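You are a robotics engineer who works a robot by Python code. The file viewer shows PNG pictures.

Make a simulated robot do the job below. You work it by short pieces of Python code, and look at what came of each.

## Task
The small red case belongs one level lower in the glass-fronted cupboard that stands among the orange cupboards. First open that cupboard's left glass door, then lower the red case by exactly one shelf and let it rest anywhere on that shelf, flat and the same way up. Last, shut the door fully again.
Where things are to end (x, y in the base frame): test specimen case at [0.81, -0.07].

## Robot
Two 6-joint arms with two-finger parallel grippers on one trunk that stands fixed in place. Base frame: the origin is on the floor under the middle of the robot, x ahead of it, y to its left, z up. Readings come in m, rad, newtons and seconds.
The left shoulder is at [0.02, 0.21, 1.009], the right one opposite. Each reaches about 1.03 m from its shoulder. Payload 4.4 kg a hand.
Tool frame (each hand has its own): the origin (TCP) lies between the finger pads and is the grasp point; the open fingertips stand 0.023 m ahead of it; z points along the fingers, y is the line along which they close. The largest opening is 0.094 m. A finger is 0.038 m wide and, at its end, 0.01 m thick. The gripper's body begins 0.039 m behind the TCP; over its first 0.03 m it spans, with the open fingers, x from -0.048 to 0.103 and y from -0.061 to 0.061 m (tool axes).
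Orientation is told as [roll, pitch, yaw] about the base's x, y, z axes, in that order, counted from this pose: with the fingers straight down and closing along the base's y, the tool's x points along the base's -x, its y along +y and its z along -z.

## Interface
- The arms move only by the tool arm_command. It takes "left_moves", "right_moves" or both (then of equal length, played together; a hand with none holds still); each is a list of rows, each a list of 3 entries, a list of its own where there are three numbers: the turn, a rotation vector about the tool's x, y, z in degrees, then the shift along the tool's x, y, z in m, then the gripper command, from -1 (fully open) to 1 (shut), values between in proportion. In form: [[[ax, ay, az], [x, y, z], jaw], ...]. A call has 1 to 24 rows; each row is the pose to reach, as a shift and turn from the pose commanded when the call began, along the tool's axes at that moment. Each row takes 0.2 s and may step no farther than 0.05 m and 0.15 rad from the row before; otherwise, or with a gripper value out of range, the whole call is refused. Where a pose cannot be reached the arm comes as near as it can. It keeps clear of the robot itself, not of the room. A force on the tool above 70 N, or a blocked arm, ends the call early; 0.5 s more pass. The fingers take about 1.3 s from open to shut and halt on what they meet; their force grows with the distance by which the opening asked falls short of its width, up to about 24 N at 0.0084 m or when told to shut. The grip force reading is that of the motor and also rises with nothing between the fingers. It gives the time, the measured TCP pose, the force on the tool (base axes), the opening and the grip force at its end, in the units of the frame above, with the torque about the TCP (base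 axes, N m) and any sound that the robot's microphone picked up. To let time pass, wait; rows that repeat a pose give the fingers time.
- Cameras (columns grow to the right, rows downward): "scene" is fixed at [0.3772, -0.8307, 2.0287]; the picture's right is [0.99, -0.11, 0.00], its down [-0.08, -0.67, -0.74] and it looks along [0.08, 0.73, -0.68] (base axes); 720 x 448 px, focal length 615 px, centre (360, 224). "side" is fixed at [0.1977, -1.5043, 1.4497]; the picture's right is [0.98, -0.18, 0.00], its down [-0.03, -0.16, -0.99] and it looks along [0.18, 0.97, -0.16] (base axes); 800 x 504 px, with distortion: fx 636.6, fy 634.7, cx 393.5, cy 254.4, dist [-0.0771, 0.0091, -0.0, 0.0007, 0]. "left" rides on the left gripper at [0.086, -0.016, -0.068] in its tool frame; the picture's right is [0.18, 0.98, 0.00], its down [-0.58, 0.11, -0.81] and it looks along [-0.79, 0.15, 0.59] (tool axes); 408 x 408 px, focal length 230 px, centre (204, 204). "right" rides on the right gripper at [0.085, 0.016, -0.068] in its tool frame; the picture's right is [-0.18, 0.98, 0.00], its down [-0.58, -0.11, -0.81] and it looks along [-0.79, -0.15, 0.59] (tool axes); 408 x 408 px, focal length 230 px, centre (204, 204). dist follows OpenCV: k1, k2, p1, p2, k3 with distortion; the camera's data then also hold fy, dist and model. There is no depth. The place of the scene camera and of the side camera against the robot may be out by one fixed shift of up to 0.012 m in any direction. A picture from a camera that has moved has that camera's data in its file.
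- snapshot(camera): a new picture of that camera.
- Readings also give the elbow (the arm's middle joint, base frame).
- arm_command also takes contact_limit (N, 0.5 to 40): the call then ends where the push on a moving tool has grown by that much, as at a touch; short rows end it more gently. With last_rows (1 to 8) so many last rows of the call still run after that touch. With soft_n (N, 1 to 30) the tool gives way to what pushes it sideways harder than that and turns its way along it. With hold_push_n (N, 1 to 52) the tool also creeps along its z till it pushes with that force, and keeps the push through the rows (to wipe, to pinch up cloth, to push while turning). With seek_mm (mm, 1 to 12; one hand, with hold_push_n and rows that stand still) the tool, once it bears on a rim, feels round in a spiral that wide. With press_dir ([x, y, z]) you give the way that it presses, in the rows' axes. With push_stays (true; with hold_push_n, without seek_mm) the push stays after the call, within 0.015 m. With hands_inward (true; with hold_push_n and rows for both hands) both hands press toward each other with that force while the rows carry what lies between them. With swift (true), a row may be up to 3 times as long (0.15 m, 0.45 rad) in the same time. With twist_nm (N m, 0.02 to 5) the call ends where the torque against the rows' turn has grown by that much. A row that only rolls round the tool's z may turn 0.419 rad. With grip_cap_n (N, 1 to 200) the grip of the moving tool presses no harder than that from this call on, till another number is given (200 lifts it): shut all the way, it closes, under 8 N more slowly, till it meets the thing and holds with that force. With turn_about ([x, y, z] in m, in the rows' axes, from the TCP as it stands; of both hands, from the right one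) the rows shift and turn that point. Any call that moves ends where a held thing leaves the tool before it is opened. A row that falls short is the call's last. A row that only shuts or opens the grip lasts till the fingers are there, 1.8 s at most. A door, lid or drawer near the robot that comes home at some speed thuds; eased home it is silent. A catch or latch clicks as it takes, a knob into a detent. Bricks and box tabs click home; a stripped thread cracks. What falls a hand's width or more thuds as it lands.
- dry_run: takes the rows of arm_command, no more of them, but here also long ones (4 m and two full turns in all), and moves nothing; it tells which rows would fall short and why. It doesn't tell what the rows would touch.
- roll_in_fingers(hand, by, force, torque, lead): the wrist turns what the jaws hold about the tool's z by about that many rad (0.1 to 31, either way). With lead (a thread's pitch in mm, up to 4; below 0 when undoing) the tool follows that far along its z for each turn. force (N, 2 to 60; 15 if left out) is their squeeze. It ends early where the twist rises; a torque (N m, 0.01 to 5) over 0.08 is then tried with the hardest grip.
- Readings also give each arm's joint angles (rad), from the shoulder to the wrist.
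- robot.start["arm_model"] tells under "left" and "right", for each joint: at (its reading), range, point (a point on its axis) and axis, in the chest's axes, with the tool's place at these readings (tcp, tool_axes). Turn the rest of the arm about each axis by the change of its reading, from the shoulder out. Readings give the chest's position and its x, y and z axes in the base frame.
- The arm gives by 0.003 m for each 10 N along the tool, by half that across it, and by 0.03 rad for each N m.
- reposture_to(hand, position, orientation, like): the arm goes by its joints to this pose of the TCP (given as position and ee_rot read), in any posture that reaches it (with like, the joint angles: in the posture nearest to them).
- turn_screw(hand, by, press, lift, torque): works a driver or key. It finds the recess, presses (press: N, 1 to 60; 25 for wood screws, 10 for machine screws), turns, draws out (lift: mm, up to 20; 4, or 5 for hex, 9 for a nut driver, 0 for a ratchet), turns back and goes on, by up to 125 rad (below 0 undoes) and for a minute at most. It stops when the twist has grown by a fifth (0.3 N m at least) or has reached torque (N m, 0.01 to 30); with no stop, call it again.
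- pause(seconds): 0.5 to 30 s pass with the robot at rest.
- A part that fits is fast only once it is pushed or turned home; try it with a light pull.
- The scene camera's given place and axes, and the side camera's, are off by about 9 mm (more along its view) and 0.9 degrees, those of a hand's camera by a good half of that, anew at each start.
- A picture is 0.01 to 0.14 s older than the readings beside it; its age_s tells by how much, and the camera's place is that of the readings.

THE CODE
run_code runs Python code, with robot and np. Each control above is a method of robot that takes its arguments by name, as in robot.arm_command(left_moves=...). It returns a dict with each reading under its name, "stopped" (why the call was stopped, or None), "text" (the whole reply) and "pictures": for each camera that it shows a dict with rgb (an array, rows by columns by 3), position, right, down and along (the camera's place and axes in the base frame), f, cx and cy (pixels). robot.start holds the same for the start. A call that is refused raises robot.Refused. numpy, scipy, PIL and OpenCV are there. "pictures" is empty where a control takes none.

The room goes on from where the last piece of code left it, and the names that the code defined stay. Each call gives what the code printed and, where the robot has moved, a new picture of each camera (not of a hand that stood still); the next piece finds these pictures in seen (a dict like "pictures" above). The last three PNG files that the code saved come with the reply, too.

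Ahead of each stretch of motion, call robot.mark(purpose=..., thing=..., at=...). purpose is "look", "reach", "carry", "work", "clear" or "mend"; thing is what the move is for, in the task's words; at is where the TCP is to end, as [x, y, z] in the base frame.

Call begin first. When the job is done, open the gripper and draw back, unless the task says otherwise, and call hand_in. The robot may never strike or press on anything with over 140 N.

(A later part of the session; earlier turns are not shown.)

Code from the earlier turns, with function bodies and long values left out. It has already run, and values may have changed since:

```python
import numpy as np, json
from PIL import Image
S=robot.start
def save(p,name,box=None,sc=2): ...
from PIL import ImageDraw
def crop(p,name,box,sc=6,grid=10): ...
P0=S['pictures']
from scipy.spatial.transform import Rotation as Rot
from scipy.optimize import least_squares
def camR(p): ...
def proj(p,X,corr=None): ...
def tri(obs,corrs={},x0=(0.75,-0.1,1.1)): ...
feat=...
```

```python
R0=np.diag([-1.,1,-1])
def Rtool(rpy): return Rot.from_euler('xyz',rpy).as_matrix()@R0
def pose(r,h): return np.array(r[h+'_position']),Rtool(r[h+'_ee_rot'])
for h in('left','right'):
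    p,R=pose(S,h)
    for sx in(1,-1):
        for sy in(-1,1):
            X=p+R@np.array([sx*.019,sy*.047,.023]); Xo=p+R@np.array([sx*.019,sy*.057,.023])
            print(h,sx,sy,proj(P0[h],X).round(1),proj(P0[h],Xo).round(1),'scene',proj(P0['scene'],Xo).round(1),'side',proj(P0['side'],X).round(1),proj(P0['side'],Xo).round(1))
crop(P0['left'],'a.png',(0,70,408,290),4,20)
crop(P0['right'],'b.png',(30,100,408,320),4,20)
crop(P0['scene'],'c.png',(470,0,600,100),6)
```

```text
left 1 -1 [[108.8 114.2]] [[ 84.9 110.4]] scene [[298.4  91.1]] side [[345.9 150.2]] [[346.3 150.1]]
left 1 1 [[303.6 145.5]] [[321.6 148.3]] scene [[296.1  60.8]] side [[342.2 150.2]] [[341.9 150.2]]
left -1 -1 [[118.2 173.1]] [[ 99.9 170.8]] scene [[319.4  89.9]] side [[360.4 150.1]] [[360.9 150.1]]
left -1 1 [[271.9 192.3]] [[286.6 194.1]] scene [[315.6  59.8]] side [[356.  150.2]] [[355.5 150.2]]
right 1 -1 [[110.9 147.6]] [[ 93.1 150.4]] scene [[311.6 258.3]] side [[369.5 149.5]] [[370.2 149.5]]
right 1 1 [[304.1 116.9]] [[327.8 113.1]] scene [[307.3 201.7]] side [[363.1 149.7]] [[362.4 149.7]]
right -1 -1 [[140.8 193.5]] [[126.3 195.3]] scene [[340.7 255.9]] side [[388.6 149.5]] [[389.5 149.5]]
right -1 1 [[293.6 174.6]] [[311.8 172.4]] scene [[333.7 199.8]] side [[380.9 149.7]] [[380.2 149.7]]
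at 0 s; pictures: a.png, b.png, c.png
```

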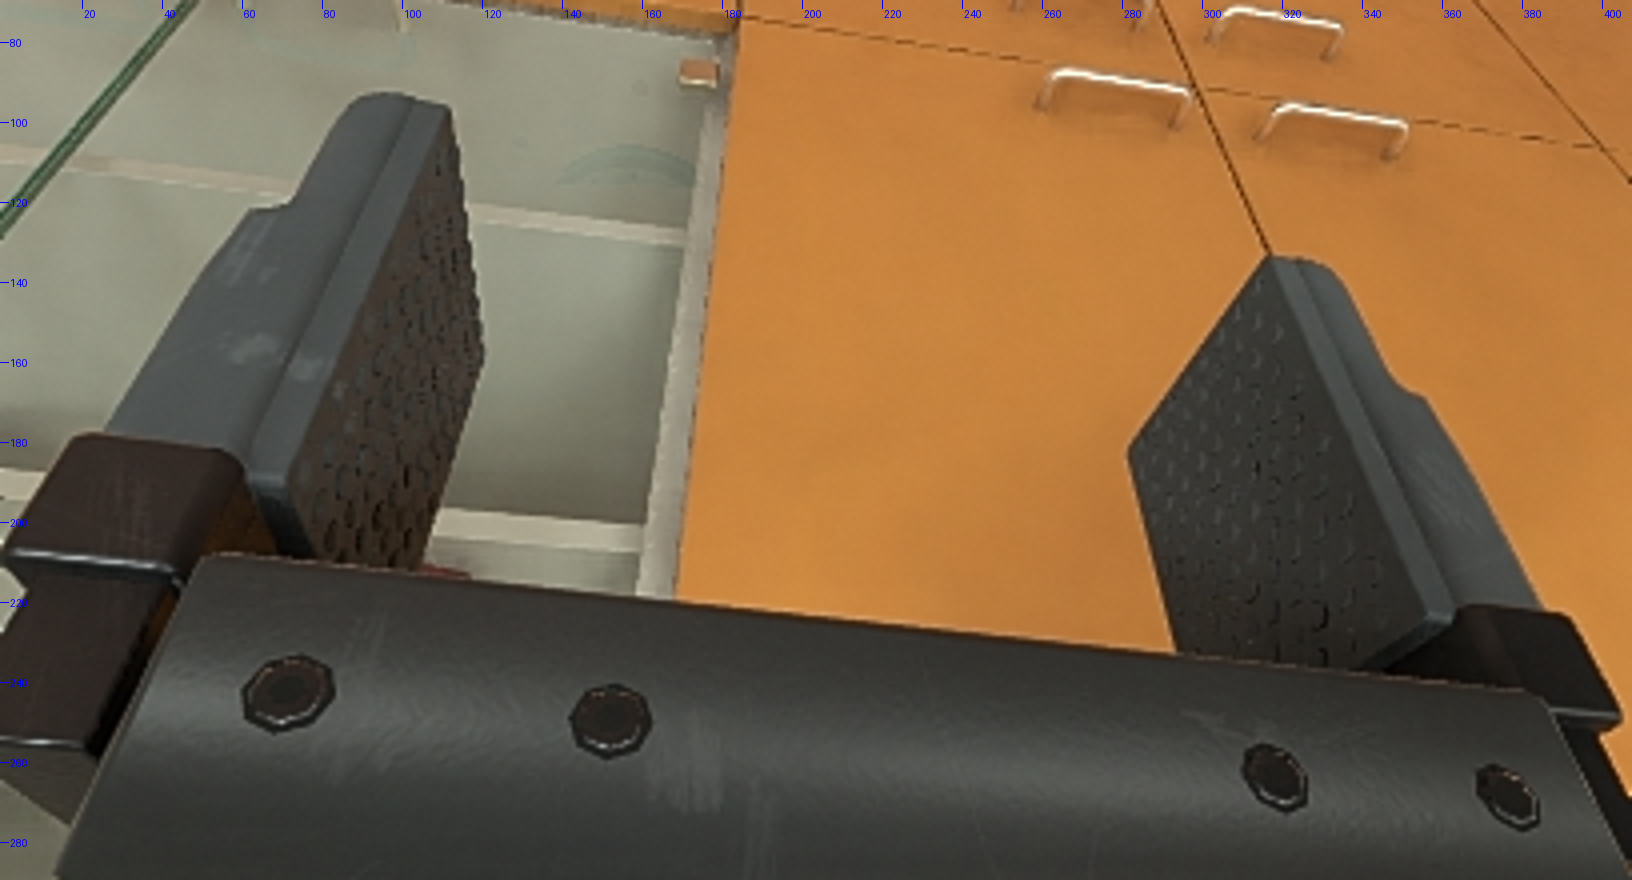

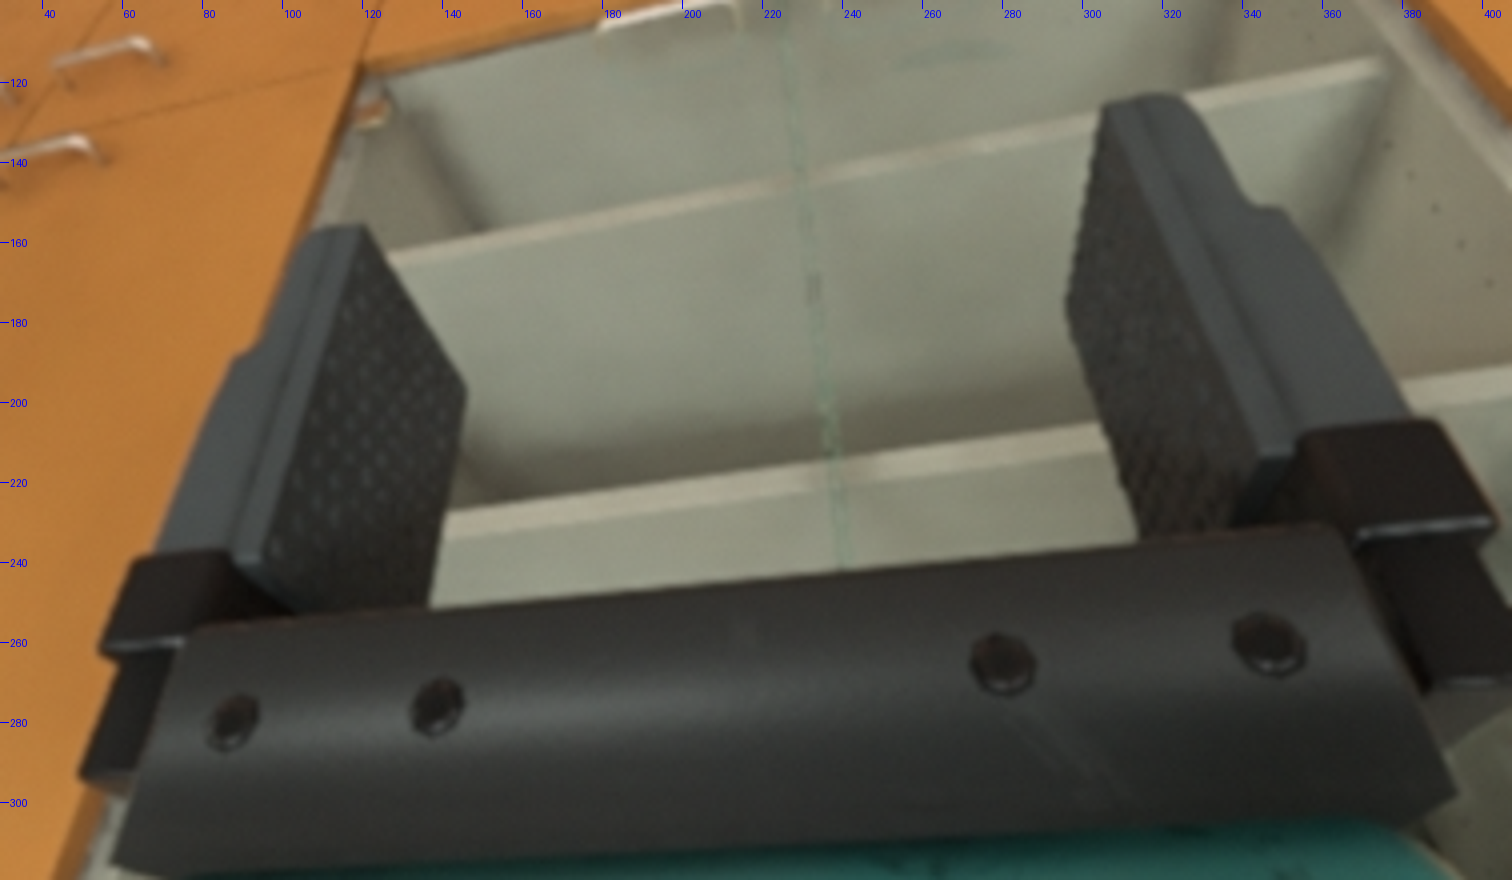

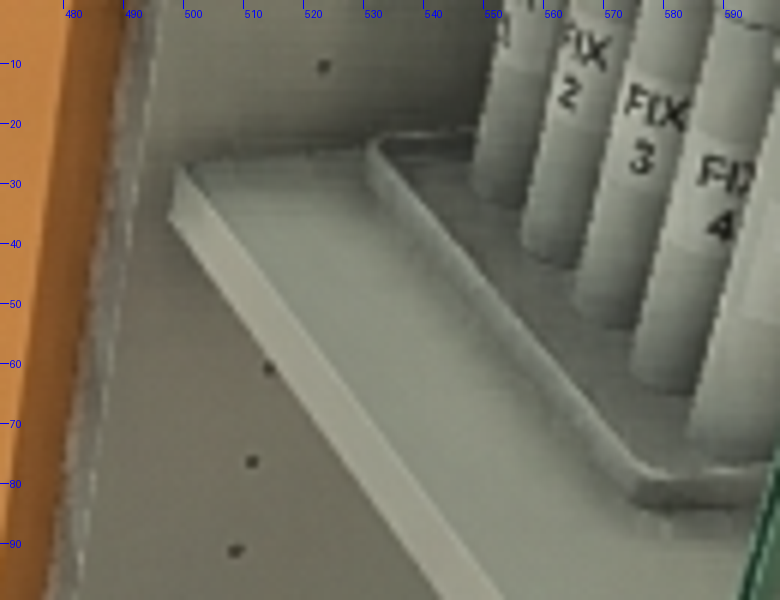

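```python
feat['sh3']=dict(side=(470.8,123),scene=(499,26.7))
feat['sh3b']=dict(side=(470.7,129.3),scene=(497.5,35.5))
feat['sh2b']=dict(side=(469.8,221.5),scene=(480,152.5))
feat['sh1']=dict(side=(469,304.3),scene=(467.7,236),right=(375.5,118))
names=list(feat); cams=['scene','side','left','right']
pl,Rl=pose(S,'left'); pr,Rr=pose(S,'right')
known=[('scene',pr+Rr@[.019,-.055,.023],(320.5,252.2),1),('scene',pr+Rr@[-.019,-.055,.023],(350.2,249.8),1),
('side',pr+Rr@[.019,-.056,.023],(367.8,151.8),.7),('side',pr+Rr@[-.019,-.056,.023],(387.2,151.5),.7),('side',pr+Rr@[.019,.056,.023],(361,152),.7),
('side',pl+Rl@[.019,-.056,.023],(344.7,152),.7),('side',pl+Rl@[-.019,-.056,.023],(359.4,152),.7),('side',pl+Rl@[.019,.056,.023],(341,152),.7)]
for h,p,R,uv in(('left',pl,Rl,[(111.5,95.5),(120.3,158.5),(316.5,132.5),(281,182.5)]),('right',pr,Rr,[(119.7,155),(146.3,197),(305,125.3),(295.5,176)])):
    for (sx,sy),u in zip([(1,-1),(-1,-1),(1,1),(-1,1)],uv): known.append((h,p+R@[sx*.019,sy*.047,.023],u,1.5))
scr=dict(left=[(71.5,242.5),(152,249.5),(318,263.5),(376.3,268.3)],right=[(87.7,279.7),(138.7,276),(280.3,265.3),(346.7,260.5)])
def unpack(v):
    C={c:v[6*i:6*i+6] for i,c in enumerate(cams)}; s=v[24:28]; X={n:v[28+3*i:31+3*i] for i,n in enumerate(names)}; return C,s,X
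def res(v):
    C,s,X=unpack(v); r=[]
    for c in cams:
        k=1 if c in('scene','side') else .6
        r+=list(C[c][:3]/(.01*k))+list(C[c][3:]/(.008*k))
    for c,Xk,uv,sg in known: r+=list((proj(P0[c],Xk,C[c])[0]-uv)/sg)
    for h,p,R in(('left',pl,Rl),('right',pr,Rr)):
        for y,uv in zip([-s[2],-s[3],s[3],s[2]],scr[h]): r+=list((proj(P0[h],p+R@[s[0],y,s[1]],C[h])[0]-uv)/1.)
    for n in names:
        for c,uv in feat[n].items(): r+=list((proj(P0[c],X[n],C[c])[0]-uv)/.7)
    for a,b in[('hfootL','rhfootL'),('hfootL','hfootR'),('midtop','cornL'),('sh2','casebotFR')]: r.append((X[a][2]-X[b][2])/.001)
    for a,b in[('sh1','sh3'),('sh2','sh3')]: r+=list((X[a][:2]-X[b][:2])/.001)
    return np.array(r)
v0=np.r_[np.zeros(24),[.025,-.04,.035,.018],np.concatenate([tri([(c,P0[c],uv) for c,uv in feat[n].items()])[0] for n in names])]
sol=least_squares(res,v0,loss='soft_l1'); C,s,X=unpack(sol.x)
cov=np.linalg.inv(sol.jac.T@sol.jac); sd=np.sqrt(np.diag(cov))
print(sol.cost,s)
for c in cams: print(c,np.degrees(C[c][:3]).round(2),C[c][3:].round(4))
for i,n in enumerate(names): print(n,X[n].round(4),sd[28+3*i:31+3*i].round(4))
print(sol.fun.round(1))
```

```text
21.549229639749235 [ 0.02625104 -0.04687273  0.03854804  0.02115997]
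scene [ 0.22  0.5  -0.22] [-0.0057  0.0046  0.0194]
side [-0.05  0.03 -0.59] [ 0.0026 -0.0008 -0.0114]
left [ 0.73 -0.15  0.53] [-0.0037  0.004   0.0056]
right [-0.37 -0.21 -0.25] [-0.0033 -0.0011 -0.0049]
hfootL [ 0.7155 -0.0511  0.8336] [0.0037 0.0025 0.0055]
hfootR [ 0.7212 -0.1657  0.8333] [0.0037 0.0025 0.0055]
hcornL [ 0.6836 -0.0522  0.8339] [0.0035 0.0026 0.0057]
hcornR [ 0.689  -0.1681  0.8348] [0.0035 0.0028 0.0058]
midtop [ 0.711  -0.203   0.7565] [0.0038 0.0027 0.0062]
cornL [0.6914 0.1943 0.7564] [0.0039 0.0034 0.0062]
lowfootL [ 0.7025 -0.0533  0.6713] [0.004  0.0027 0.0071]
lowfootR [ 0.7091 -0.1664  0.6692] [0.0041 0.0029 0.0071]
rhfootL [ 0.7245 -0.2403  0.8339] [0.0037 0.0027 0.0055]
sh2 [0.7224 0.1724 1.2754] [0.0034 0.0039 0.0026]
sh1 [0.7224 0.1726 1.0221] [0.0035 0.0037 0.0046]
casebotFR [0.746  0.0059 1.2756] [0.0037 0.0036 0.0027]
casebotBR [ 0.8003 -0.004   1.2768] [0.0042 0.004  0.0031]
casetopFR [0.7436 0.0016 1.3199] [0.0037 0.0041 0.0027]
casetopFL [0.7563 0.0863 1.319 ] [0.0039 0.0049 0.0029]
casetopBL [0.8105 0.0772 1.3188] [0.0044 0.0048 0.003 ]
sh3 [0.7222 0.1727 1.5299] [0.0034 0.0038 0.0026]
sh3b [0.7238 0.1796 1.5111] [0.0039 0.0065 0.0024]
sh2b [0.7227 0.1753 1.2579] [0.0038 0.0056 0.0033]
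[ 0.4  0.9 -0.4 -0.7  0.6  2.4 -0.1  0.  -1.   0.3 -0.1 -1.4  2.1 -0.4
  1.6 -0.8  0.8  1.2 -1.1 -0.6 -0.7 -0.7 -0.2 -1.  -0.1  0.1 -0.1 -0.
  0.6 -0.2  0.2 -0.1 -0.3 -0.2  0.2  0.3 -0.1  0.  -0.7  0.4  0.2 -0.4
  0.2  1.4  0.2 -0.3 -0.5  0.4  0.1 -0.8  0.5  0.2  0.1 -0.5 -0.4  1.7
 -0.  -0.1 -0.1 -0.2 -0.   0.  -0.   0.2 -0.2  0.   0.1 -0.1  0.   0.1
 -0.1  0.   0.1  0.1  0.2 -0.5  0.5 -0.4 -1.2 -0.2 -0.2 -0.4  0.6 -0.4
 -0.7  0.1 -0.1 -0.7 -0.2  0.6 -0.2 -0.  -0.8  0.5  0.9  0.2 -0.3 -0.9
 -0.1  0.9  1.1  0.7 -1.  -0.4 -0.4  0.4 -0.4  0.2 -0.3  0.4  0.7  1.
  0.2 -0.1  0.4  0.1 -0.3 -0.7  0.7  0.  -0.1 -0.1 -0.1  0.2  0.3 -0.1
 -0.2  0.4  0.1  0.  -0.1 -0.5  0.4  0.3 -0.1  0.5  0.3 -0.4  0.2  0.1
 -0.7 -0.6  0.1  0.  -0.3 -0.5  0.3 -0.1 -0.3  0.   0.1 -0.2  0.5  0.4
 -0.3 -0.1  0.2 -0.  -0.1 -0.   0.1 -0.  -0.1 -0.  -0.1  0.   0.1  0.
  0.3 -0.  -0.2 -0.  -0.3 -1.1  0.7  0.7 -0.5  0.   0.3  0.   0.  -0.
 -0.  -0.  -0.2  0.4  0.  -0.2  0.1 -0.1  0.1 -0.2]
at 0 s; pictures: none, as the robot has not moved
```

```python
def avg(cam,n=6):
    ps=[robot.snapshot(camera=cam)['pictures'][cam] for _ in range(n)]
    p=dict(ps[0]); p['rgb']=np.mean([q['rgb'].astype(float) for q in ps],0); return p
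A={c:avg(c) for c in('scene','side')}
AM=S['arm_model']; CH=np.array([0,0,1.0085])
def fk(h,q):
    m=AM[h]; R=np.eye(3); t=CH.copy(); pts=[];axs=[];Ts=[]
    for i in range(7):
        p=np.array(m['point'][i]); a=np.array(m['axis'][i])
        pts.append(R@p+t); axs.append(R@a)
        if np.linalg.norm(a)>0:
            Ri=Rot.from_rotvec(a/np.linalg.norm(a)*(q[i]-m['at'][i])).as_matrix()
            t=t+R@(p-Ri@p); R=R@Ri
        Ts.append((R,t))
    return R@np.array(m['tcp'])+t, R@np.array(m['tool_axes']).T, np.array(pts),np.array(axs)
IDX=[0,1,3,4,5,6]
def ik(h,p,R,q0):
    rg=np.array(AM[h]['range'])[IDX]
    def f(x):
        q=np.zeros(7); q[IDX]=x; P,Rr_,_,_=fk(h,q)
        return np.r_[P-p,.3*Rot.from_matrix(Rr_@R.T).as_rotvec()]
    r=least_squares(f,np.clip(np.array(q0)[IDX],rg[:,0]+1e-4,rg[:,1]-1e-4),bounds=(rg[:,0],rg[:,1]))
    q=np.zeros(7); q[IDX]=r.x; return q,np.linalg.norm(r.fun)
print(fk('right',S['right_joint angles']))
def boxpts(cx,cy,z0,yaw,L,W,H):
    Rz=Rot.from_euler('z',yaw).as_matrix()
    return np.array([[cx,cy,z0]+Rz@[sx*W/2,sy*L/2,sz*H] for sx in(-1,1) for sy in(-1,1) for sz in(0,1)])
EDG=[(i,j) for i in range(8) for j in range(i) if bin(i^j).count('1')==1]
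def overlay(p,corr,segs,name,box,sc,gain=1):
    im=Image.fromarray(np.clip(np.asarray(p['rgb'])*float(gain),0,255).astype(np.uint8)).crop(box); im=im.resize((im.width*sc,im.height*sc),Image.BICUBIC)
    d=ImageDraw.Draw(im)
    for sg in segs:
        uv=(proj(p,np.array(sg),corr)-box[:2]+.5)*sc; d.line([tuple(u) for u in uv],fill=(0,255,255),width=1)
    im.save(name)
B=boxpts(.778,.040,1.2755,np.radians(-9),.09,.06,.045)
overlay(A['scene'],C['scene'],[B[[i,j]] for i,j in EDG],'a.png',(500,143,562,208),14,1.6)
overlay(A['side'],C['side'],[B[[i,j]] for i,j in EDG],'b.png',(482,192,532,230),18,1.6)
```

```text
(array([ 0.39551506, -0.21176379,  1.47602184]), array([[-9.99998661e-01, -1.94253816e-04,  1.62491817e-03],
       [-1.92770342e-04,  9.99999570e-01,  9.13059302e-04],
       [-1.62509482e-03,  9.12744844e-04, -9.99998268e-01]]), array([[ 0.02      , -0.1484    ,  0.8408    ],
       [ 0.01999999, -0.2096    ,  1.0085    ],
       [ 0.02961889, -0.25015711,  1.14248857],
       [ 0.083818  , -0.31918295,  1.46049559],
       [ 0.166138  , -0.2791073 ,  1.54618391],
       [ 0.39522745, -0.2119077 ,  1.65302155],
       [ 0.39534119, -0.21185079,  1.58302166]]), array([[ 0.00000000e+00,  3.42900000e-01, -9.39400000e-01],
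       [-6.31910882e-01,  7.28085494e-01,  2.65785199e-01],
       [ 0.00000000e+00,  0.00000000e+00,  0.00000000e+00],
       [-6.31910882e-01,  7.28085494e-01,  2.65785199e-01],
       [ 7.54822968e-01,  5.00373158e-01,  4.24081926e-01],
       [-5.52436066e-01,  8.33609815e-01, -2.19898588e-04],
       [ 1.62491817e-03,  9.13059302e-04, -9.99998268e-01]]))
at 0 s; pictures: a.png, b.png
```

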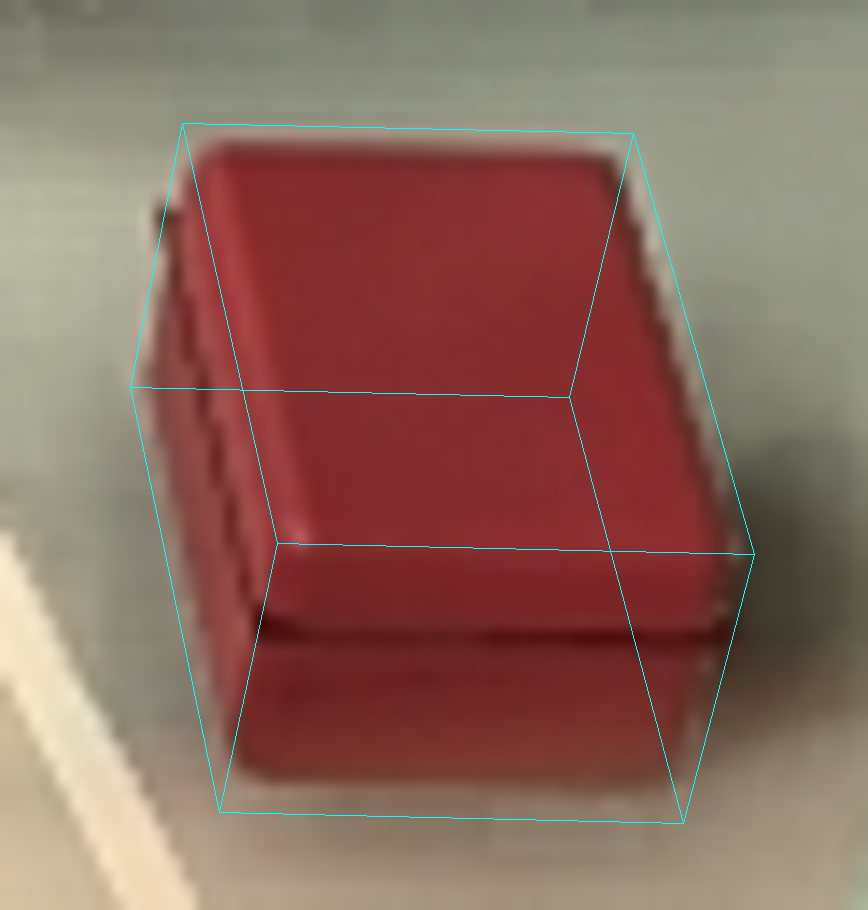

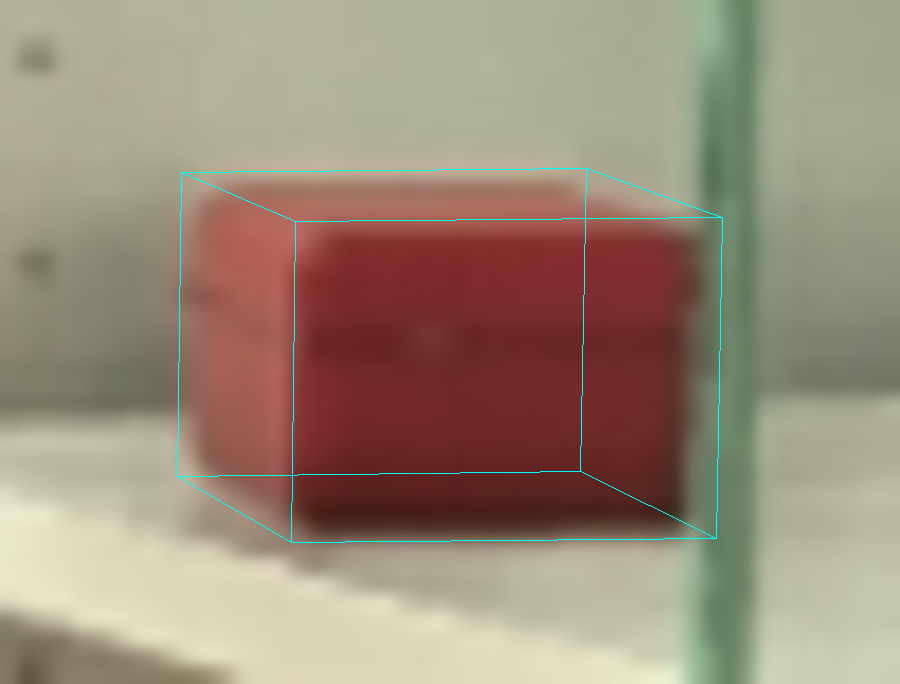

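```python
np.set_printoptions(suppress=True,precision=4,linewidth=160)
def Rz(a): return Rot.from_euler('z',a).as_matrix()
def frame(yaw,pitch,roll=0):
    # z ahead (yaw, pitched down), x up for roll 0
    y,pt=np.radians([yaw,pitch]); z=np.array([np.cos(y)*np.cos(pt),np.sin(y)*np.cos(pt),-np.sin(pt)])
    x=np.array([np.cos(y)*np.sin(pt),np.sin(y)*np.sin(pt),np.cos(pt)]); return np.c_[x,np.cross(z,x),z]@Rz(np.radians(roll))
def allik(h,p,R,n=30):
    rng=np.random.default_rng(0); rg=np.array(AM[h]['range']); out=[]
    for _ in range(n):
        q,e=ik(h,p,R,rng.uniform(rg[:,0],rg[:,1]))
        if e<1e-4 and not any(np.abs(q-o).max()<.02 for o in out): out.append(q)
    return out
HG=np.array([.706,.187,0]); HB=np.array([.684,-.110,.834]); YAW=2.8
def doorpose(a,R,p=HB): 
    Q=Rz(-np.radians(a)); return HG+Q@(p-HG),Q@R
for pitch in(0,25):
  for roll in(90,-90):
    R=frame(YAW,pitch,roll); print('pitch',pitch,'roll',roll,'toolx',R[:,0])
    for q in allik('left',HB,R,16):
        print('  start',q); 
        for a in range(10,91,10):
            q,e=ik('left',*doorpose(a,R),q)
            if a in(30,60,90): print('     ',a,q,round(e,4),fk('left',q)[2][3])
for nm,p in(('pick',[.777,.04,1.308]),('place',[.81,-.07,1.055]),('pre',[.64,.06,1.35]),('low',[.64,-.05,1.08])):
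  for roll in(0,180):
    print(nm,roll)
    for q in allik('right',np.array(p),frame(-9,30,roll),16): print('   ',q,fk('right',q)[2][3])
```

```text
pitch 0 roll 90 toolx [ 0.0488 -0.9988  0.    ]
  start [-0.3526  1.2884  0.      1.815  -2.7432  1.5523 -1.9351]
      30 [-0.411   1.1892  0.      2.2985 -2.8623  1.7662 -1.8368] 0.1065 [0.4319 0.0877 1.1979]
      60 [-0.4818  1.248   0.      2.5656 -2.8623  2.0071 -1.7846] 0.2656 [0.4246 0.0484 1.1838]
      90 [ 0.1921  0.5164  0.      2.2197 -2.8623 -0.6098 -3.002 ] 0.3801 [0.2817 0.3899 1.354 ]
  start [-0.5761  1.302   0.      1.6138  0.6321 -1.4045  1.0886]
      30 [-0.4997  1.1895  0.      2.26    0.05   -1.721   1.2722] 0.0 [0.4144 0.054  1.21  ]
      60 [ 0.0639  1.0446  0.      2.5656 -0.9924 -1.5345  0.9779] 0.0224 [0.4442 0.3035 1.1865]
      90 [ 0.6149  0.8553  0.      2.3965 -2.0961 -1.1642  1.4517] 0.0 [0.3303 0.5101 1.1924]
pitch 0 roll -90 toolx [-0.0488  0.9988  0.    ]
  start [-0.3525  1.288   0.      1.8154 -2.7432  1.5522  1.2064]
      30 [-0.4109  1.1887  0.      2.2988 -2.8623  1.7659  1.3046] 0.1065 [0.4319 0.0878 1.198 ]
      60 [-0.4817  1.2478  0.      2.5656 -2.8623  2.0071  1.3567] 0.2657 [0.4246 0.0485 1.1839]
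      90 [ 0.6147  0.8549  0.      2.3965 -2.096  -1.1644 -1.6895] 0.0 [0.3303 0.51   1.1926]
  start [-0.576   1.3016  0.      1.6141  0.6321 -1.4044 -2.053 ]
      30 [-0.4996  1.1891  0.      2.2602  0.0499 -1.7207 -1.8694] 0.0 [0.4144 0.0541 1.2101]
      60 [ 0.0638  1.0441  0.      2.5656 -0.9924 -1.5341 -2.1633] 0.0224 [0.4441 0.3035 1.1867]
      90 [ 0.6147  0.8549  0.      2.3965 -2.096  -1.1644 -1.6895] 0.0 [0.3303 0.51   1.1926]
pitch 25 roll 90 toolx [ 0.0488 -0.9988  0.    ]
  start [-0.398   1.1538  0.      1.869  -2.508   1.0821 -2.0263]
      30 [-0.363   1.0027  0.      2.3042 -2.8623  1.1562 -2.0152] 0.0656 [0.4092 0.1452 1.263 ]
      60 [-0.2998  0.729   0.      2.5656 -2.8623  0.7868 -2.429 ] 0.2056 [0.3469 0.2249 1.3451]
      90 [ 0.1217  0.5113  0.      2.3339 -2.8623 -0.3692 -3.002 ] 0.2759 [0.2827 0.3728 1.3617]
  start [-0.5698  1.1733  0.      1.5821  0.9424 -0.9237  0.8552]
      30 [-0.5491  1.0199  0.      2.2451  0.2382 -1.1212  1.2348] 0.0 [0.3782 0.0757 1.2808]
      60 [-0.1135  0.866   0.      2.5656 -0.6343 -1.0597  1.1066] 0.0286 [0.4004 0.2621 1.2786]
      90 [ 0.5189  0.6896  0.      2.4849 -1.9968 -0.7711  1.5049] 0.0 [0.3059 0.4777 1.2669]
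pitch 25 roll -90 toolx [-0.0488  0.9988  0.    ]
  start [-0.3979  1.1535  0.      1.8691 -2.508   1.0818  1.1151]
      30 [-0.3629  1.0023  0.      2.3041 -2.8623  1.1556  1.1261] 0.0656 [0.4091 0.1453 1.2632]
      60 [-0.2997  0.7286  0.      2.5656 -2.8623  0.7863  0.7122] 0.2055 [0.3468 0.225  1.3452]
      90 [ 0.5186  0.6893  0.      2.4848 -1.9967 -0.7711 -1.6363] 0.0 [0.3058 0.4776 1.267 ]
  start [-0.5696  1.173   0.      1.5821  0.9425 -0.9235 -2.2866]
      30 [-0.549   1.0195  0.      2.245   0.2382 -1.1207 -1.907 ] 0.0 [0.3782 0.0758 1.2809]
      60 [-0.1136  0.8655  0.      2.5656 -0.6342 -1.0592 -2.0347] 0.0286 [0.4002 0.2621 1.2788]
      90 [ 0.5186  0.6893  0.      2.4848 -1.9967 -0.7711 -1.6363] 0.0 [0.3058 0.4776 1.267 ]
pick 0
    [-0.5929  0.7159  0.      1.2871 -1.3576  0.837  -1.7514] [ 0.3001 -0.1441  1.3795]
    [-0.5239  0.7567  0.      0.8704  2.0868 -0.9095  0.8988] [ 0.3238 -0.1517  1.3617]
pick 180
    [-0.593   0.7159  0.      1.287  -1.3576  0.837   1.3902] [ 0.3001 -0.144   1.3795]
    [-0.5239  0.7567  0.      0.8703  2.0868 -0.9095 -2.2428] [ 0.3238 -0.1517  1.3617]
place 0
    [-0.3072  0.8176  0.      1.3046  1.5354 -0.5748  1.5371] [ 0.3719 -0.2041  1.3192]
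    [-0.2446  0.7893  0.      1.6858 -2.1622  0.642  -0.9854] [ 0.3701 -0.2305  1.3206]
place 180
    [-0.2447  0.7893  0.      1.6858 -2.1621  0.642   2.1562] [ 0.3701 -0.2305  1.3206]
    [-0.3073  0.8177  0.      1.3046  1.5355 -0.5749 -1.6045] [ 0.3719 -0.2041  1.3192]
pre 0
    [-0.756   0.4884  0.      1.608  -1.3784  0.9602 -1.5975] [ 0.206  -0.1799  1.4385]
    [-0.6893  0.5221  0.      1.2069  1.9888 -1.011   1.1001] [ 0.2274 -0.181   1.4287]
pre 180
    [-0.756   0.4884  0.      1.6079 -1.3784  0.9602  1.5441] [ 0.206  -0.1799  1.4385]
    [-0.6893  0.5222  0.      1.2069  1.9888 -1.011  -2.0415] [ 0.2274 -0.181   1.4287]
low 0
    [-0.4823  0.5625  0.      1.8138  1.343  -0.7463  1.9182] [ 0.2716 -0.214   1.4048]
    [-0.3699  0.5352  0.      2.1677 -2.2183  0.8286 -0.7664] [ 0.2752 -0.2474  1.4007]
low 180
    [-0.3699  0.5353  0.      2.1676 -2.2182  0.8286  2.3752] [ 0.2752 -0.2474  1.4007]
    [-0.4824  0.5626  0.      1.8138  1.3431 -0.7463 -1.2234] [ 0.2717 -0.214   1.4048]
at 0 s; pictures: none, as the robot has not moved
```

```python
for yo,pitch,gy in((-15,0,-.10),(-20,0,-.10),(-20,15,-.10),(-25,10,-.10),(-15,0,-.09)):
    R=frame(YAW+yo,pitch,90); p=np.array([.682,gy,.834]); q=np.array([-.57,1.3,0,1.6,.6,-1.4,1.1]); qs=[]
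    for a in range(0,91,10):
        q,e=ik('left',*doorpose(a,R,p),q); qs.append(np.r_[a,q,e])
    print(yo,pitch,gy); print(np.array(qs).round(2))
R=frame(YAW-20,0,90); pp=np.array([.682,-.10,.834])-.09*R[:,2]
q1,e=ik('left',pp,R,[-.57,1.3,0,1.6,.6,-1.4,1.1]); q0=np.array(S['left_joint angles']); print(q1,e)
for t in np.linspace(0,1,11):
    P,Rr_,pts,_=fk('left',q0+(q1-q0)*t); print(round(t,1),P,Rr_[:,2],pts[3],pts[5])
```

```text
-15 0 -0.1
[[ 0.   -0.51  1.25  0.    1.76  0.31 -1.38  1.19  0.  ]
 [10.   -0.49  1.21  0.    1.97  0.12 -1.48  1.25  0.  ]
 [20.   -0.44  1.17  0.    2.15 -0.09 -1.57  1.25  0.  ]
 [30.   -0.35  1.13  0.    2.31 -0.35 -1.63  1.2   0.  ]
 [40.   -0.21  1.09  0.    2.44 -0.64 -1.6   1.11  0.  ]
 [50.   -0.03  1.03  0.    2.51 -0.96 -1.49  1.06  0.  ]
 [60.    0.17  0.97  0.    2.53 -1.3  -1.32  1.09  0.  ]
 [70.    0.35  0.92  0.    2.49 -1.67 -1.18  1.23  0.  ]
 [80.    0.49  0.89  0.    2.38 -2.06 -1.16  1.46  0.  ]
 [90.    0.58  0.89  0.    2.23 -2.38 -1.25  1.67  0.  ]]
-20 0 -0.1
[[ 0.   -0.49  1.24  0.    1.8   0.21 -1.37  1.21  0.  ]
 [10.   -0.46  1.2   0.    1.99  0.01 -1.46  1.26  0.  ]
 [20.   -0.4   1.16  0.    2.17 -0.21 -1.54  1.25  0.  ]
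 [30.   -0.31  1.12  0.    2.32 -0.47 -1.58  1.19  0.  ]
 [40.   -0.17  1.07  0.    2.43 -0.76 -1.54  1.12  0.  ]
 [50.    0.01  1.02  0.    2.49 -1.07 -1.41  1.09  0.  ]
 [60.    0.19  0.97  0.    2.5  -1.41 -1.26  1.15  0.  ]
 [70.    0.36  0.93  0.    2.45 -1.79 -1.16  1.31  0.  ]
 [80.    0.49  0.9   0.    2.34 -2.16 -1.17  1.53  0.  ]
 [90.    0.56  0.9   0.    2.18 -2.46 -1.28  1.72  0.  ]]
-20 15 -0.1
[[ 0.   -0.5   1.16  0.    1.79  0.34 -1.04  1.15  0.  ]
 [10.   -0.49  1.11  0.    1.99  0.13 -1.12  1.23  0.  ]
 [20.   -0.44  1.07  0.    2.17 -0.09 -1.21  1.25  0.  ]
 [30.   -0.36  1.02  0.    2.32 -0.33 -1.25  1.23  0.  ]
 [40.   -0.24  0.97  0.    2.44 -0.6  -1.24  1.17  0.  ]
 [50.   -0.08  0.92  0.    2.51 -0.9  -1.16  1.14  0.  ]
 [60.    0.11  0.86  0.    2.54 -1.25 -1.03  1.18  0.  ]
 [70.    0.29  0.82  0.    2.5  -1.68 -0.93  1.34  0.  ]
 [80.    0.44  0.8   0.    2.39 -2.13 -0.94  1.57  0.  ]
 [90.    0.53  0.8   0.    2.23 -2.49 -1.06  1.77  0.  ]]
-25 10 -0.1
[[ 0.   -0.48  1.17  0.    1.83  0.18 -1.14  1.21  0.  ]
 [10.   -0.45  1.13  0.    2.02 -0.03 -1.22  1.26  0.  ]
 [20.   -0.39  1.08  0.    2.18 -0.25 -1.29  1.26  0.  ]
 [30.   -0.3   1.04  0.    2.32 -0.5  -1.32  1.22  0.  ]
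 [40.   -0.17  0.99  0.    2.43 -0.77 -1.28  1.17  0.  ]
 [50.   -0.01  0.94  0.    2.49 -1.08 -1.18  1.16  0.  ]
 [60.    0.16  0.89  0.    2.49 -1.44 -1.07  1.24  0.  ]
 [70.    0.33  0.86  0.    2.44 -1.85 -1.    1.41  0.  ]
 [80.    0.45  0.85  0.    2.32 -2.26 -1.04  1.63  0.  ]
 [90.    0.53  0.85  0.    2.17 -2.57 -1.18  1.8   0.  ]]
-15 0 -0.09
[[ 0.   -0.49  1.24  0.    1.78  0.3  -1.39  1.19  0.  ]
 [10.   -0.47  1.2   0.    1.98  0.11 -1.48  1.25  0.  ]
 [20.   -0.42  1.16  0.    2.16 -0.11 -1.57  1.25  0.  ]
 [30.   -0.33  1.13  0.    2.31 -0.37 -1.61  1.2   0.  ]
 [40.   -0.19  1.08  0.    2.43 -0.66 -1.58  1.12  0.  ]
 [50.   -0.01  1.02  0.    2.5  -0.98 -1.47  1.07  0.  ]
 [60.    0.18  0.97  0.    2.51 -1.32 -1.31  1.11  0.  ]
 [70.    0.35  0.92  0.    2.46 -1.68 -1.19  1.26  0.  ]
 [80.    0.48  0.9   0.    2.36 -2.06 -1.17  1.48  0.  ]
 [90.    0.57  0.89  0.    2.2  -2.37 -1.26  1.68  0.  ]]
[-0.5258  1.2082  0.      2.0552  0.2417 -1.5876  1.2646] 6.4481158617292044e-12
0.0 [0.3956 0.2115 1.4754] [ 0.      0.0004 -1.    ] [0.0839 0.3191 1.4605] [0.3955 0.2115 1.6524]
0.1 [0.4767 0.1238 1.4117] [ 0.1155 -0.1299 -0.9848] [0.1249 0.2862 1.4596] [0.4563 0.1468 1.586 ]
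0.2 [0.5425 0.0422 1.3415] [ 0.2118 -0.2719 -0.9387] [0.1654 0.2535 1.4527] [0.505  0.0904 1.5077]
0.3 [ 0.5934 -0.0288  1.2678] [ 0.2989 -0.4066 -0.8633] [0.2051 0.2214 1.4398] [0.5404 0.0432 1.4206]
0.4 [ 0.6307 -0.0856  1.1929] [ 0.388  -0.5163 -0.7635] [0.2432 0.1903 1.421 ] [0.562  0.0058 1.328 ]
0.5 [ 0.6557 -0.1252  1.1188] [ 0.4867 -0.5869 -0.647 ] [0.2793 0.1605 1.3967] [ 0.5695 -0.0213  1.2333]
0.6 [ 0.6689 -0.1465  1.0474] [ 0.596  -0.6098 -0.5224] [0.3128 0.1323 1.3672] [ 0.5633 -0.0385  1.1399]
0.7 [ 0.6701 -0.1494  0.9807] [ 0.7096 -0.583  -0.3957] [0.3431 0.106  1.3329] [ 0.5444 -0.0462  1.0506]
0.8 [ 0.6586 -0.1357  0.921 ] [ 0.816  -0.512  -0.2685] [0.3698 0.0818 1.2943] [ 0.5141 -0.0451  0.9685]
0.9 [ 0.6339 -0.1088  0.8712] [ 0.9017 -0.4098 -0.1383] [0.3925 0.0598 1.2518] [ 0.4743 -0.0363  0.8956]
1.0 [ 0.596  -0.0734  0.834 ] [ 0.9553 -0.2957  0.0001] [0.4108 0.0403 1.206 ] [ 0.4269 -0.0211  0.834 ]
at 0 s; pictures: none, as the robot has not moved
```

```python
CMD={'left':pose(S,'left'),'right':pose(S,'right')}
def jaw(w): return float(np.clip(1-2*w/.094,-1,1))
def rows(h,poses,jaws):
    p0,R0_=CMD[h]
    if np.isscalar(jaws): jaws=[jaws]*len(poses)
    return [[np.degrees(Rot.from_matrix(R0_.T@R).as_rotvec()).tolist(),(R0_.T@(p-p0)).tolist(),float(j)] for (p,R),j in zip(poses,jaws)]
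def steps(h,poses):
    ps=[CMD[h]]+list(poses)
    return np.array([[np.linalg.norm(b[0]-a[0]),Rot.from_matrix(a[1].T@b[1]).magnitude()] for a,b in zip(ps,ps[1:])])
def ease(n,a=.2,b=.2):
    t=(np.arange(n*50)+.5)/(n*50); v=np.minimum(1,np.minimum(t/a if a else 1,(1-t)/b if b else 1)*np.ones_like(t)); s=np.cumsum(v); return s[49::50]/s[-1]
RG=frame(YAW-18,0,90); PG=np.array([.682,-.105,.834])
q1,e=ik('left',PG-.09*RG[:,2],RG,q1)
def qpath(t):
    q=q0+(q1-q0)*t; q[3]+=.38*np.sin(np.pi*t); q[0]+=.12*np.sin(np.pi*t); q[1]-=.06*np.sin(np.pi*t); return q
T=np.linspace(0,1,201); Ps=np.array([fk('left',qpath(t))[0] for t in T]); L=np.r_[0,np.cumsum(np.linalg.norm(np.diff(Ps,axis=0),axis=1))]
ts=np.interp(ease(24)*L[-1],L,T); posesL=[fk('left',qpath(t))[:2] for t in ts]
for t,(p,R),st in zip(ts,posesL,steps('left',posesL)): print(p,qpath(t).round(2),st)
d=robot.dry_run(left_moves=rows('left',posesL,jaw(.05))); print(d['text'])
```

```text
[0.3979 0.2093 1.4729] [-0.68  0.09  0.    1.26 -0.3   2.    0.59] [0.0044 0.0013]
[0.4047 0.2028 1.4651] [-0.68  0.1   0.    1.28 -0.29  1.97  0.59] [0.0122 0.006 ]
[0.4157 0.192  1.4518] [-0.67  0.11  0.    1.3  -0.28  1.92  0.6 ] [0.0204 0.0104]
[0.4305 0.1773 1.4322] [-0.66  0.13  0.    1.34 -0.27  1.85  0.62] [0.0285 0.0155]
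[0.4481 0.1591 1.4059] [-0.65  0.15  0.    1.39 -0.26  1.76  0.63] [0.0365 0.0217]
[0.4653 0.1403 1.3762] [-0.64  0.18  0.    1.44 -0.24  1.66  0.65] [0.0391 0.0261]
[0.4808 0.1223 1.3451] [-0.62  0.21  0.    1.49 -0.22  1.56  0.67] [0.0391 0.0294]
[0.4945 0.1051 1.3127] [-0.61  0.23  0.    1.55 -0.21  1.46  0.69] [0.0391 0.0331]
[0.5064 0.0887 1.2792] [-0.6   0.26  0.    1.6  -0.19  1.35  0.71] [0.0391 0.0372]
[0.5167 0.0731 1.2448] [-0.58  0.29  0.    1.65 -0.17  1.25  0.73] [0.0391 0.0418]
[0.5252 0.0581 1.2096] [-0.57  0.32  0.    1.71 -0.15  1.13  0.75] [0.0391 0.047 ]
[0.5323 0.0438 1.1739] [-0.56  0.36  0.    1.76 -0.13  1.01  0.77] [0.0392 0.0529]
[0.538  0.0301 1.1377] [-0.54  0.39  0.    1.81 -0.11  0.88  0.8 ] [0.0392 0.0598]
[0.5426 0.0168 1.1012] [-0.53  0.43  0.    1.87 -0.09  0.75  0.82] [0.0391 0.068 ]
[0.5465 0.0038 1.0644] [-0.52  0.48  0.    1.92 -0.06  0.6   0.85] [0.0392 0.0781]
[ 0.5503 -0.0089  1.0276] [-0.51  0.52  0.    1.97 -0.04  0.44  0.88] [0.0392 0.091 ]
[ 0.5546 -0.0216  0.9908] [-0.5   0.58  0.    2.01 -0.01  0.25  0.92] [0.0391 0.1082]
[ 0.5607 -0.0345  0.9543] [-0.49  0.65  0.    2.06  0.03  0.04  0.96] [0.0391 0.1323]
[ 0.57   -0.0476  0.9187] [-0.49  0.73  0.    2.09  0.07 -0.22  1.01] [0.0391 0.1679]
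[ 0.5829 -0.0604  0.887 ] [-0.5   0.84  0.    2.11  0.12 -0.52  1.06] [0.0365 0.2084]
[ 0.5956 -0.0707  0.8636] [-0.51  0.95  0.    2.1   0.18 -0.84  1.12] [0.0285 0.2296]
[ 0.6032 -0.0784  0.8464] [-0.53  1.07  0.    2.07  0.24 -1.19  1.19] [0.0203 0.2683]
[ 0.5986 -0.0813  0.8362] [-0.55  1.19  0.    2.04  0.29 -1.5   1.25] [0.0116 0.2424]
[ 0.5951 -0.0814  0.834 ] [-0.55  1.22  0.    2.03  0.3  -1.58  1.26] [0.0041 0.0624]
every row is in reach
at 0 s; pictures: scene, side
```

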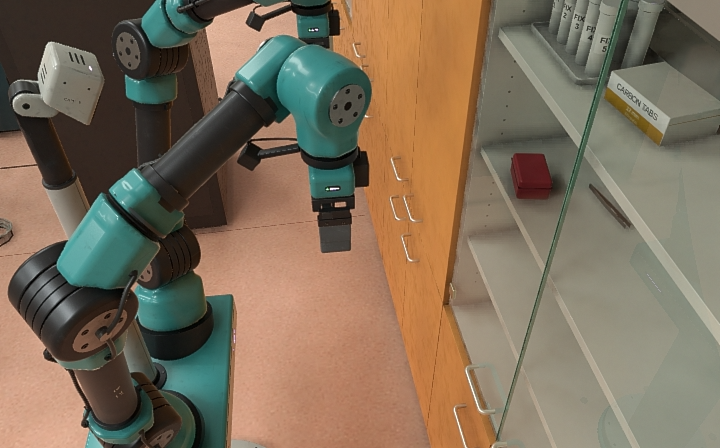

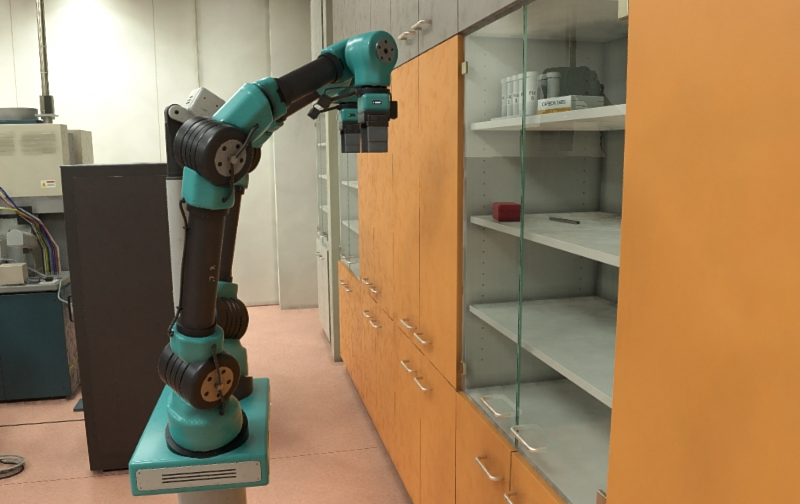

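```python
def ikpos(h,p,q):
    q=np.array(q,float)
    def f(x): q[[0,1,3]]=x; return fk(h,q)[0]-p
    q[[0,1,3]]=least_squares(f,q[[0,1,3]].copy()).x; return q
pA=CMD['left'][0]; pB=PG-.09*RG[:,2]
qs=[ikpos('left',pA+(pB-pA)*t,q0+(q1-q0)*t) for t in ease(24,.17,.25)]
posesL=[fk('left',q)[:2] for q in qs]
for q,(p,R),st in zip(qs,posesL,steps('left',posesL)): print(p,R[:,2].round(2),q.round(2),st,fk('left',q)[2][3])
d=robot.dry_run(left_moves=rows('left',posesL,jaw(.05))); print(d['text'])
d=robot.dry_run(left_moves=rows('left',posesL[3::2]+[doorpose(a,RG,PG) for a in range(0,85,7)],jaw(.05))); print(d['text'],[k for k in d])
```

```text
[0.3969 0.2102 1.4713] [ 0.01 -0.01 -1.  ] [-0.68  0.08  0.    1.27 -0.29  1.98  0.59] [0.0047 0.0106] [0.082  0.321  1.4603]
[0.4008 0.2045 1.4588] [ 0.03 -0.03 -1.  ] [-0.68  0.07  0.    1.32 -0.28  1.91  0.6 ] [0.0142 0.0349] [0.0769 0.3257 1.4598]
[0.4072 0.195  1.4381] [ 0.07 -0.08 -0.99] [-0.67  0.05  0.    1.4  -0.26  1.8   0.63] [0.0237 0.06  ] [0.0694 0.3326 1.4588]
[0.4162 0.1817 1.4091] [ 0.12 -0.14 -0.98] [-0.65  0.02  0.    1.51 -0.24  1.64  0.66] [0.0332 0.0869] [0.0607 0.3405 1.4575]
[0.4268 0.1663 1.3753] [ 0.18 -0.22 -0.96] [-0.63  0.    0.    1.62 -0.2   1.45  0.69] [0.0386 0.1045] [0.0535 0.3471 1.4561]
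[0.4373 0.1508 1.3414] [ 0.23 -0.3  -0.93] [-0.61 -0.01  0.    1.73 -0.17  1.26  0.73] [0.0387 0.1069] [0.0498 0.3507 1.4552]
[0.4478 0.1353 1.3076] [ 0.28 -0.36 -0.89] [-0.58 -0.01  0.    1.83 -0.14  1.07  0.76] [0.0387 0.1082] [0.0501 0.3515 1.455 ]
[0.4583 0.1198 1.2738] [ 0.33 -0.42 -0.85] [-0.56  0.    0.    1.93 -0.11  0.88  0.8 ] [0.0387 0.1085] [0.0549 0.3494 1.4553]
[0.4689 0.1044 1.2399] [ 0.37 -0.47 -0.8 ] [-0.54  0.02  0.    2.01 -0.08  0.69  0.83] [0.0387 0.1077] [0.0646 0.3443 1.456 ]
[0.4794 0.0889 1.2061] [ 0.42 -0.51 -0.75] [-0.53  0.06  0.    2.09 -0.05  0.5   0.87] [0.0387 0.1061] [0.0798 0.3362 1.4566]
[0.4899 0.0734 1.1723] [ 0.47 -0.53 -0.7 ] [-0.52  0.11  0.    2.15 -0.01  0.31  0.91] [0.0387 0.1037] [0.1003 0.3247 1.4565]
[0.5004 0.0579 1.1385] [ 0.52 -0.55 -0.65] [-0.51  0.17  0.    2.21  0.02  0.12  0.94] [0.0387 0.1008] [0.1261 0.3096 1.4547]
[0.511  0.0424 1.1046] [ 0.57 -0.55 -0.61] [-0.5   0.25  0.    2.25  0.05 -0.07  0.98] [0.0387 0.0978] [0.1565 0.2906 1.4503]
[0.5215 0.027  1.0708] [ 0.62 -0.55 -0.56] [-0.51  0.34  0.    2.28  0.08 -0.26  1.01] [0.0387 0.0951] [0.1905 0.2674 1.442 ]
[0.532  0.0115 1.037 ] [ 0.67 -0.53 -0.51] [-0.51  0.44  0.    2.3   0.11 -0.45  1.05] [0.0387 0.0934] [0.2268 0.2401 1.4288]
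[ 0.5425 -0.004   1.0031] [ 0.73 -0.51 -0.46] [-0.52  0.55  0.    2.31  0.14 -0.64  1.09] [0.0387 0.0936] [0.2638 0.2088 1.4097]
[ 0.553  -0.0195  0.9693] [ 0.78 -0.47 -0.41] [-0.52  0.67  0.    2.3   0.17 -0.83  1.12] [0.0387 0.0968] [0.2998 0.1744 1.3838]
[ 0.5636 -0.035   0.9355] [ 0.84 -0.43 -0.33] [-0.53  0.8   0.    2.27  0.21 -1.02  1.16] [0.0387 0.1038] [0.3333 0.1377 1.3506]
[ 0.5732 -0.0492  0.9045] [ 0.88 -0.39 -0.26] [-0.54  0.92  0.    2.22  0.24 -1.19  1.19] [0.0354 0.1055] [0.3606 0.1032 1.3135]
[ 0.5811 -0.0608  0.8791] [ 0.92 -0.35 -0.18] [-0.55  1.03  0.    2.17  0.26 -1.33  1.22] [0.029 0.097] [0.3799 0.0753 1.2784]
[ 0.5873 -0.0698  0.8594] [ 0.94 -0.31 -0.11] [-0.55  1.11  0.    2.12  0.28 -1.44  1.24] [0.0226 0.0841] [0.3926 0.0542 1.248 ]
[ 0.5916 -0.0762  0.8453] [ 0.96 -0.29 -0.05] [-0.55  1.17  0.    2.07  0.29 -1.52  1.25] [0.0161 0.0658] [0.4004 0.0396 1.2247]
[ 0.5943 -0.0801  0.8368] [ 0.96 -0.27 -0.01] [-0.55  1.21  0.    2.04  0.3  -1.57  1.26] [0.0097 0.0421] [0.4045 0.0311 1.2101]
[ 0.5951 -0.0814  0.834 ] [ 0.97 -0.26  0.  ] [-0.55  1.22  0.    2.03  0.3  -1.58  1.26] [0.0032 0.0145] [0.4058 0.0283 1.2051]
every row is in reach
every row is in reach ['stopped', 'text', 'every row is in reach', 'pictures']
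at 0 s; pictures: scene, side
```

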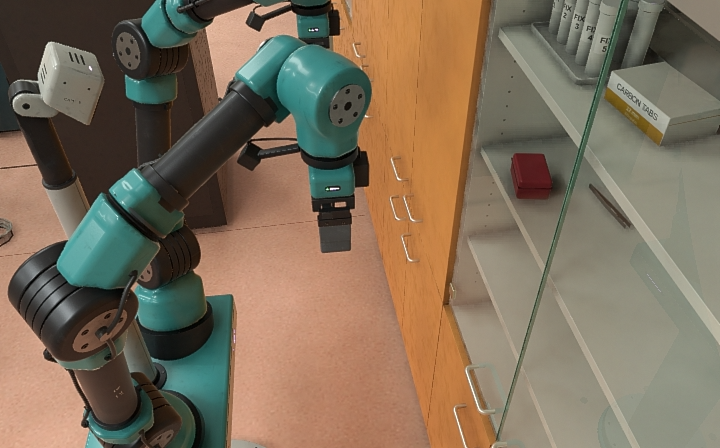

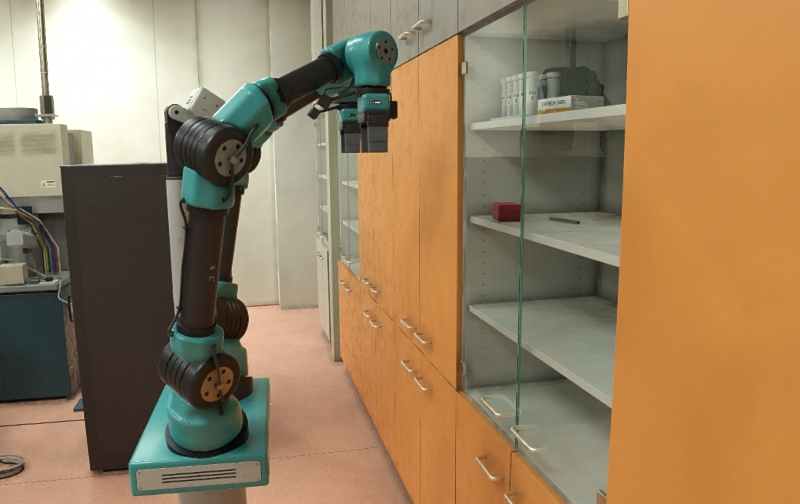

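```python
LOG=[]
def go(h,poses,jaws,**kw):
    r=robot.arm_command(**{h+'_moves':rows(h,poses,jaws)},**kw); LOG.append(r)
    p,R=pose(r,h); err=np.linalg.norm(p-poses[-1][0])
    CMD[h]=(p,R) if (r['stopped'] or 'soft_n' in kw or 'hold_push_n' in kw or err>.006) else poses[-1]
    print('t',r['time'],'stopped',r['stopped'],'pos',p,'err',(p-poses[-1][0]),np.degrees(Rot.from_matrix(R@poses[-1][1].T).as_rotvec()).round(2))
    print(' F',r[h+'_ft_force'],'T',r[h+'_wrist_torque'],'open',r[h+'_opening'],r[h+'_grip_force'],'q',r[h+'_joint angles'])
    print(' ',[l for l in r['text'].splitlines() if not l.startswith(('left_','right_','chest','time'))])
    return r
robot.mark(purpose='reach',thing='handle of the left glass door',at=PG.tolist())
r1=go('left',posesL,np.interp(np.arange(24),[0,8,20],[-1,-1,jaw(.05)]))
```

```text
t 5.3 stopped None pos [ 0.5952 -0.0831  0.8355] err [ 0.0001 -0.0017  0.0015] [-0.07 -0.05  0.09]
 F [-0.1, 0.7, -0.9] T [0.02, 0.0, 0.01] open 0.0497 0.2 q [-0.557, 1.22, 0.0, 2.026, 0.307, -1.583, 1.264]
  ["left joints allow a turn about the tool's z of: [4.189, -1.745]"]
at 5 s; pictures: scene, left, side
```

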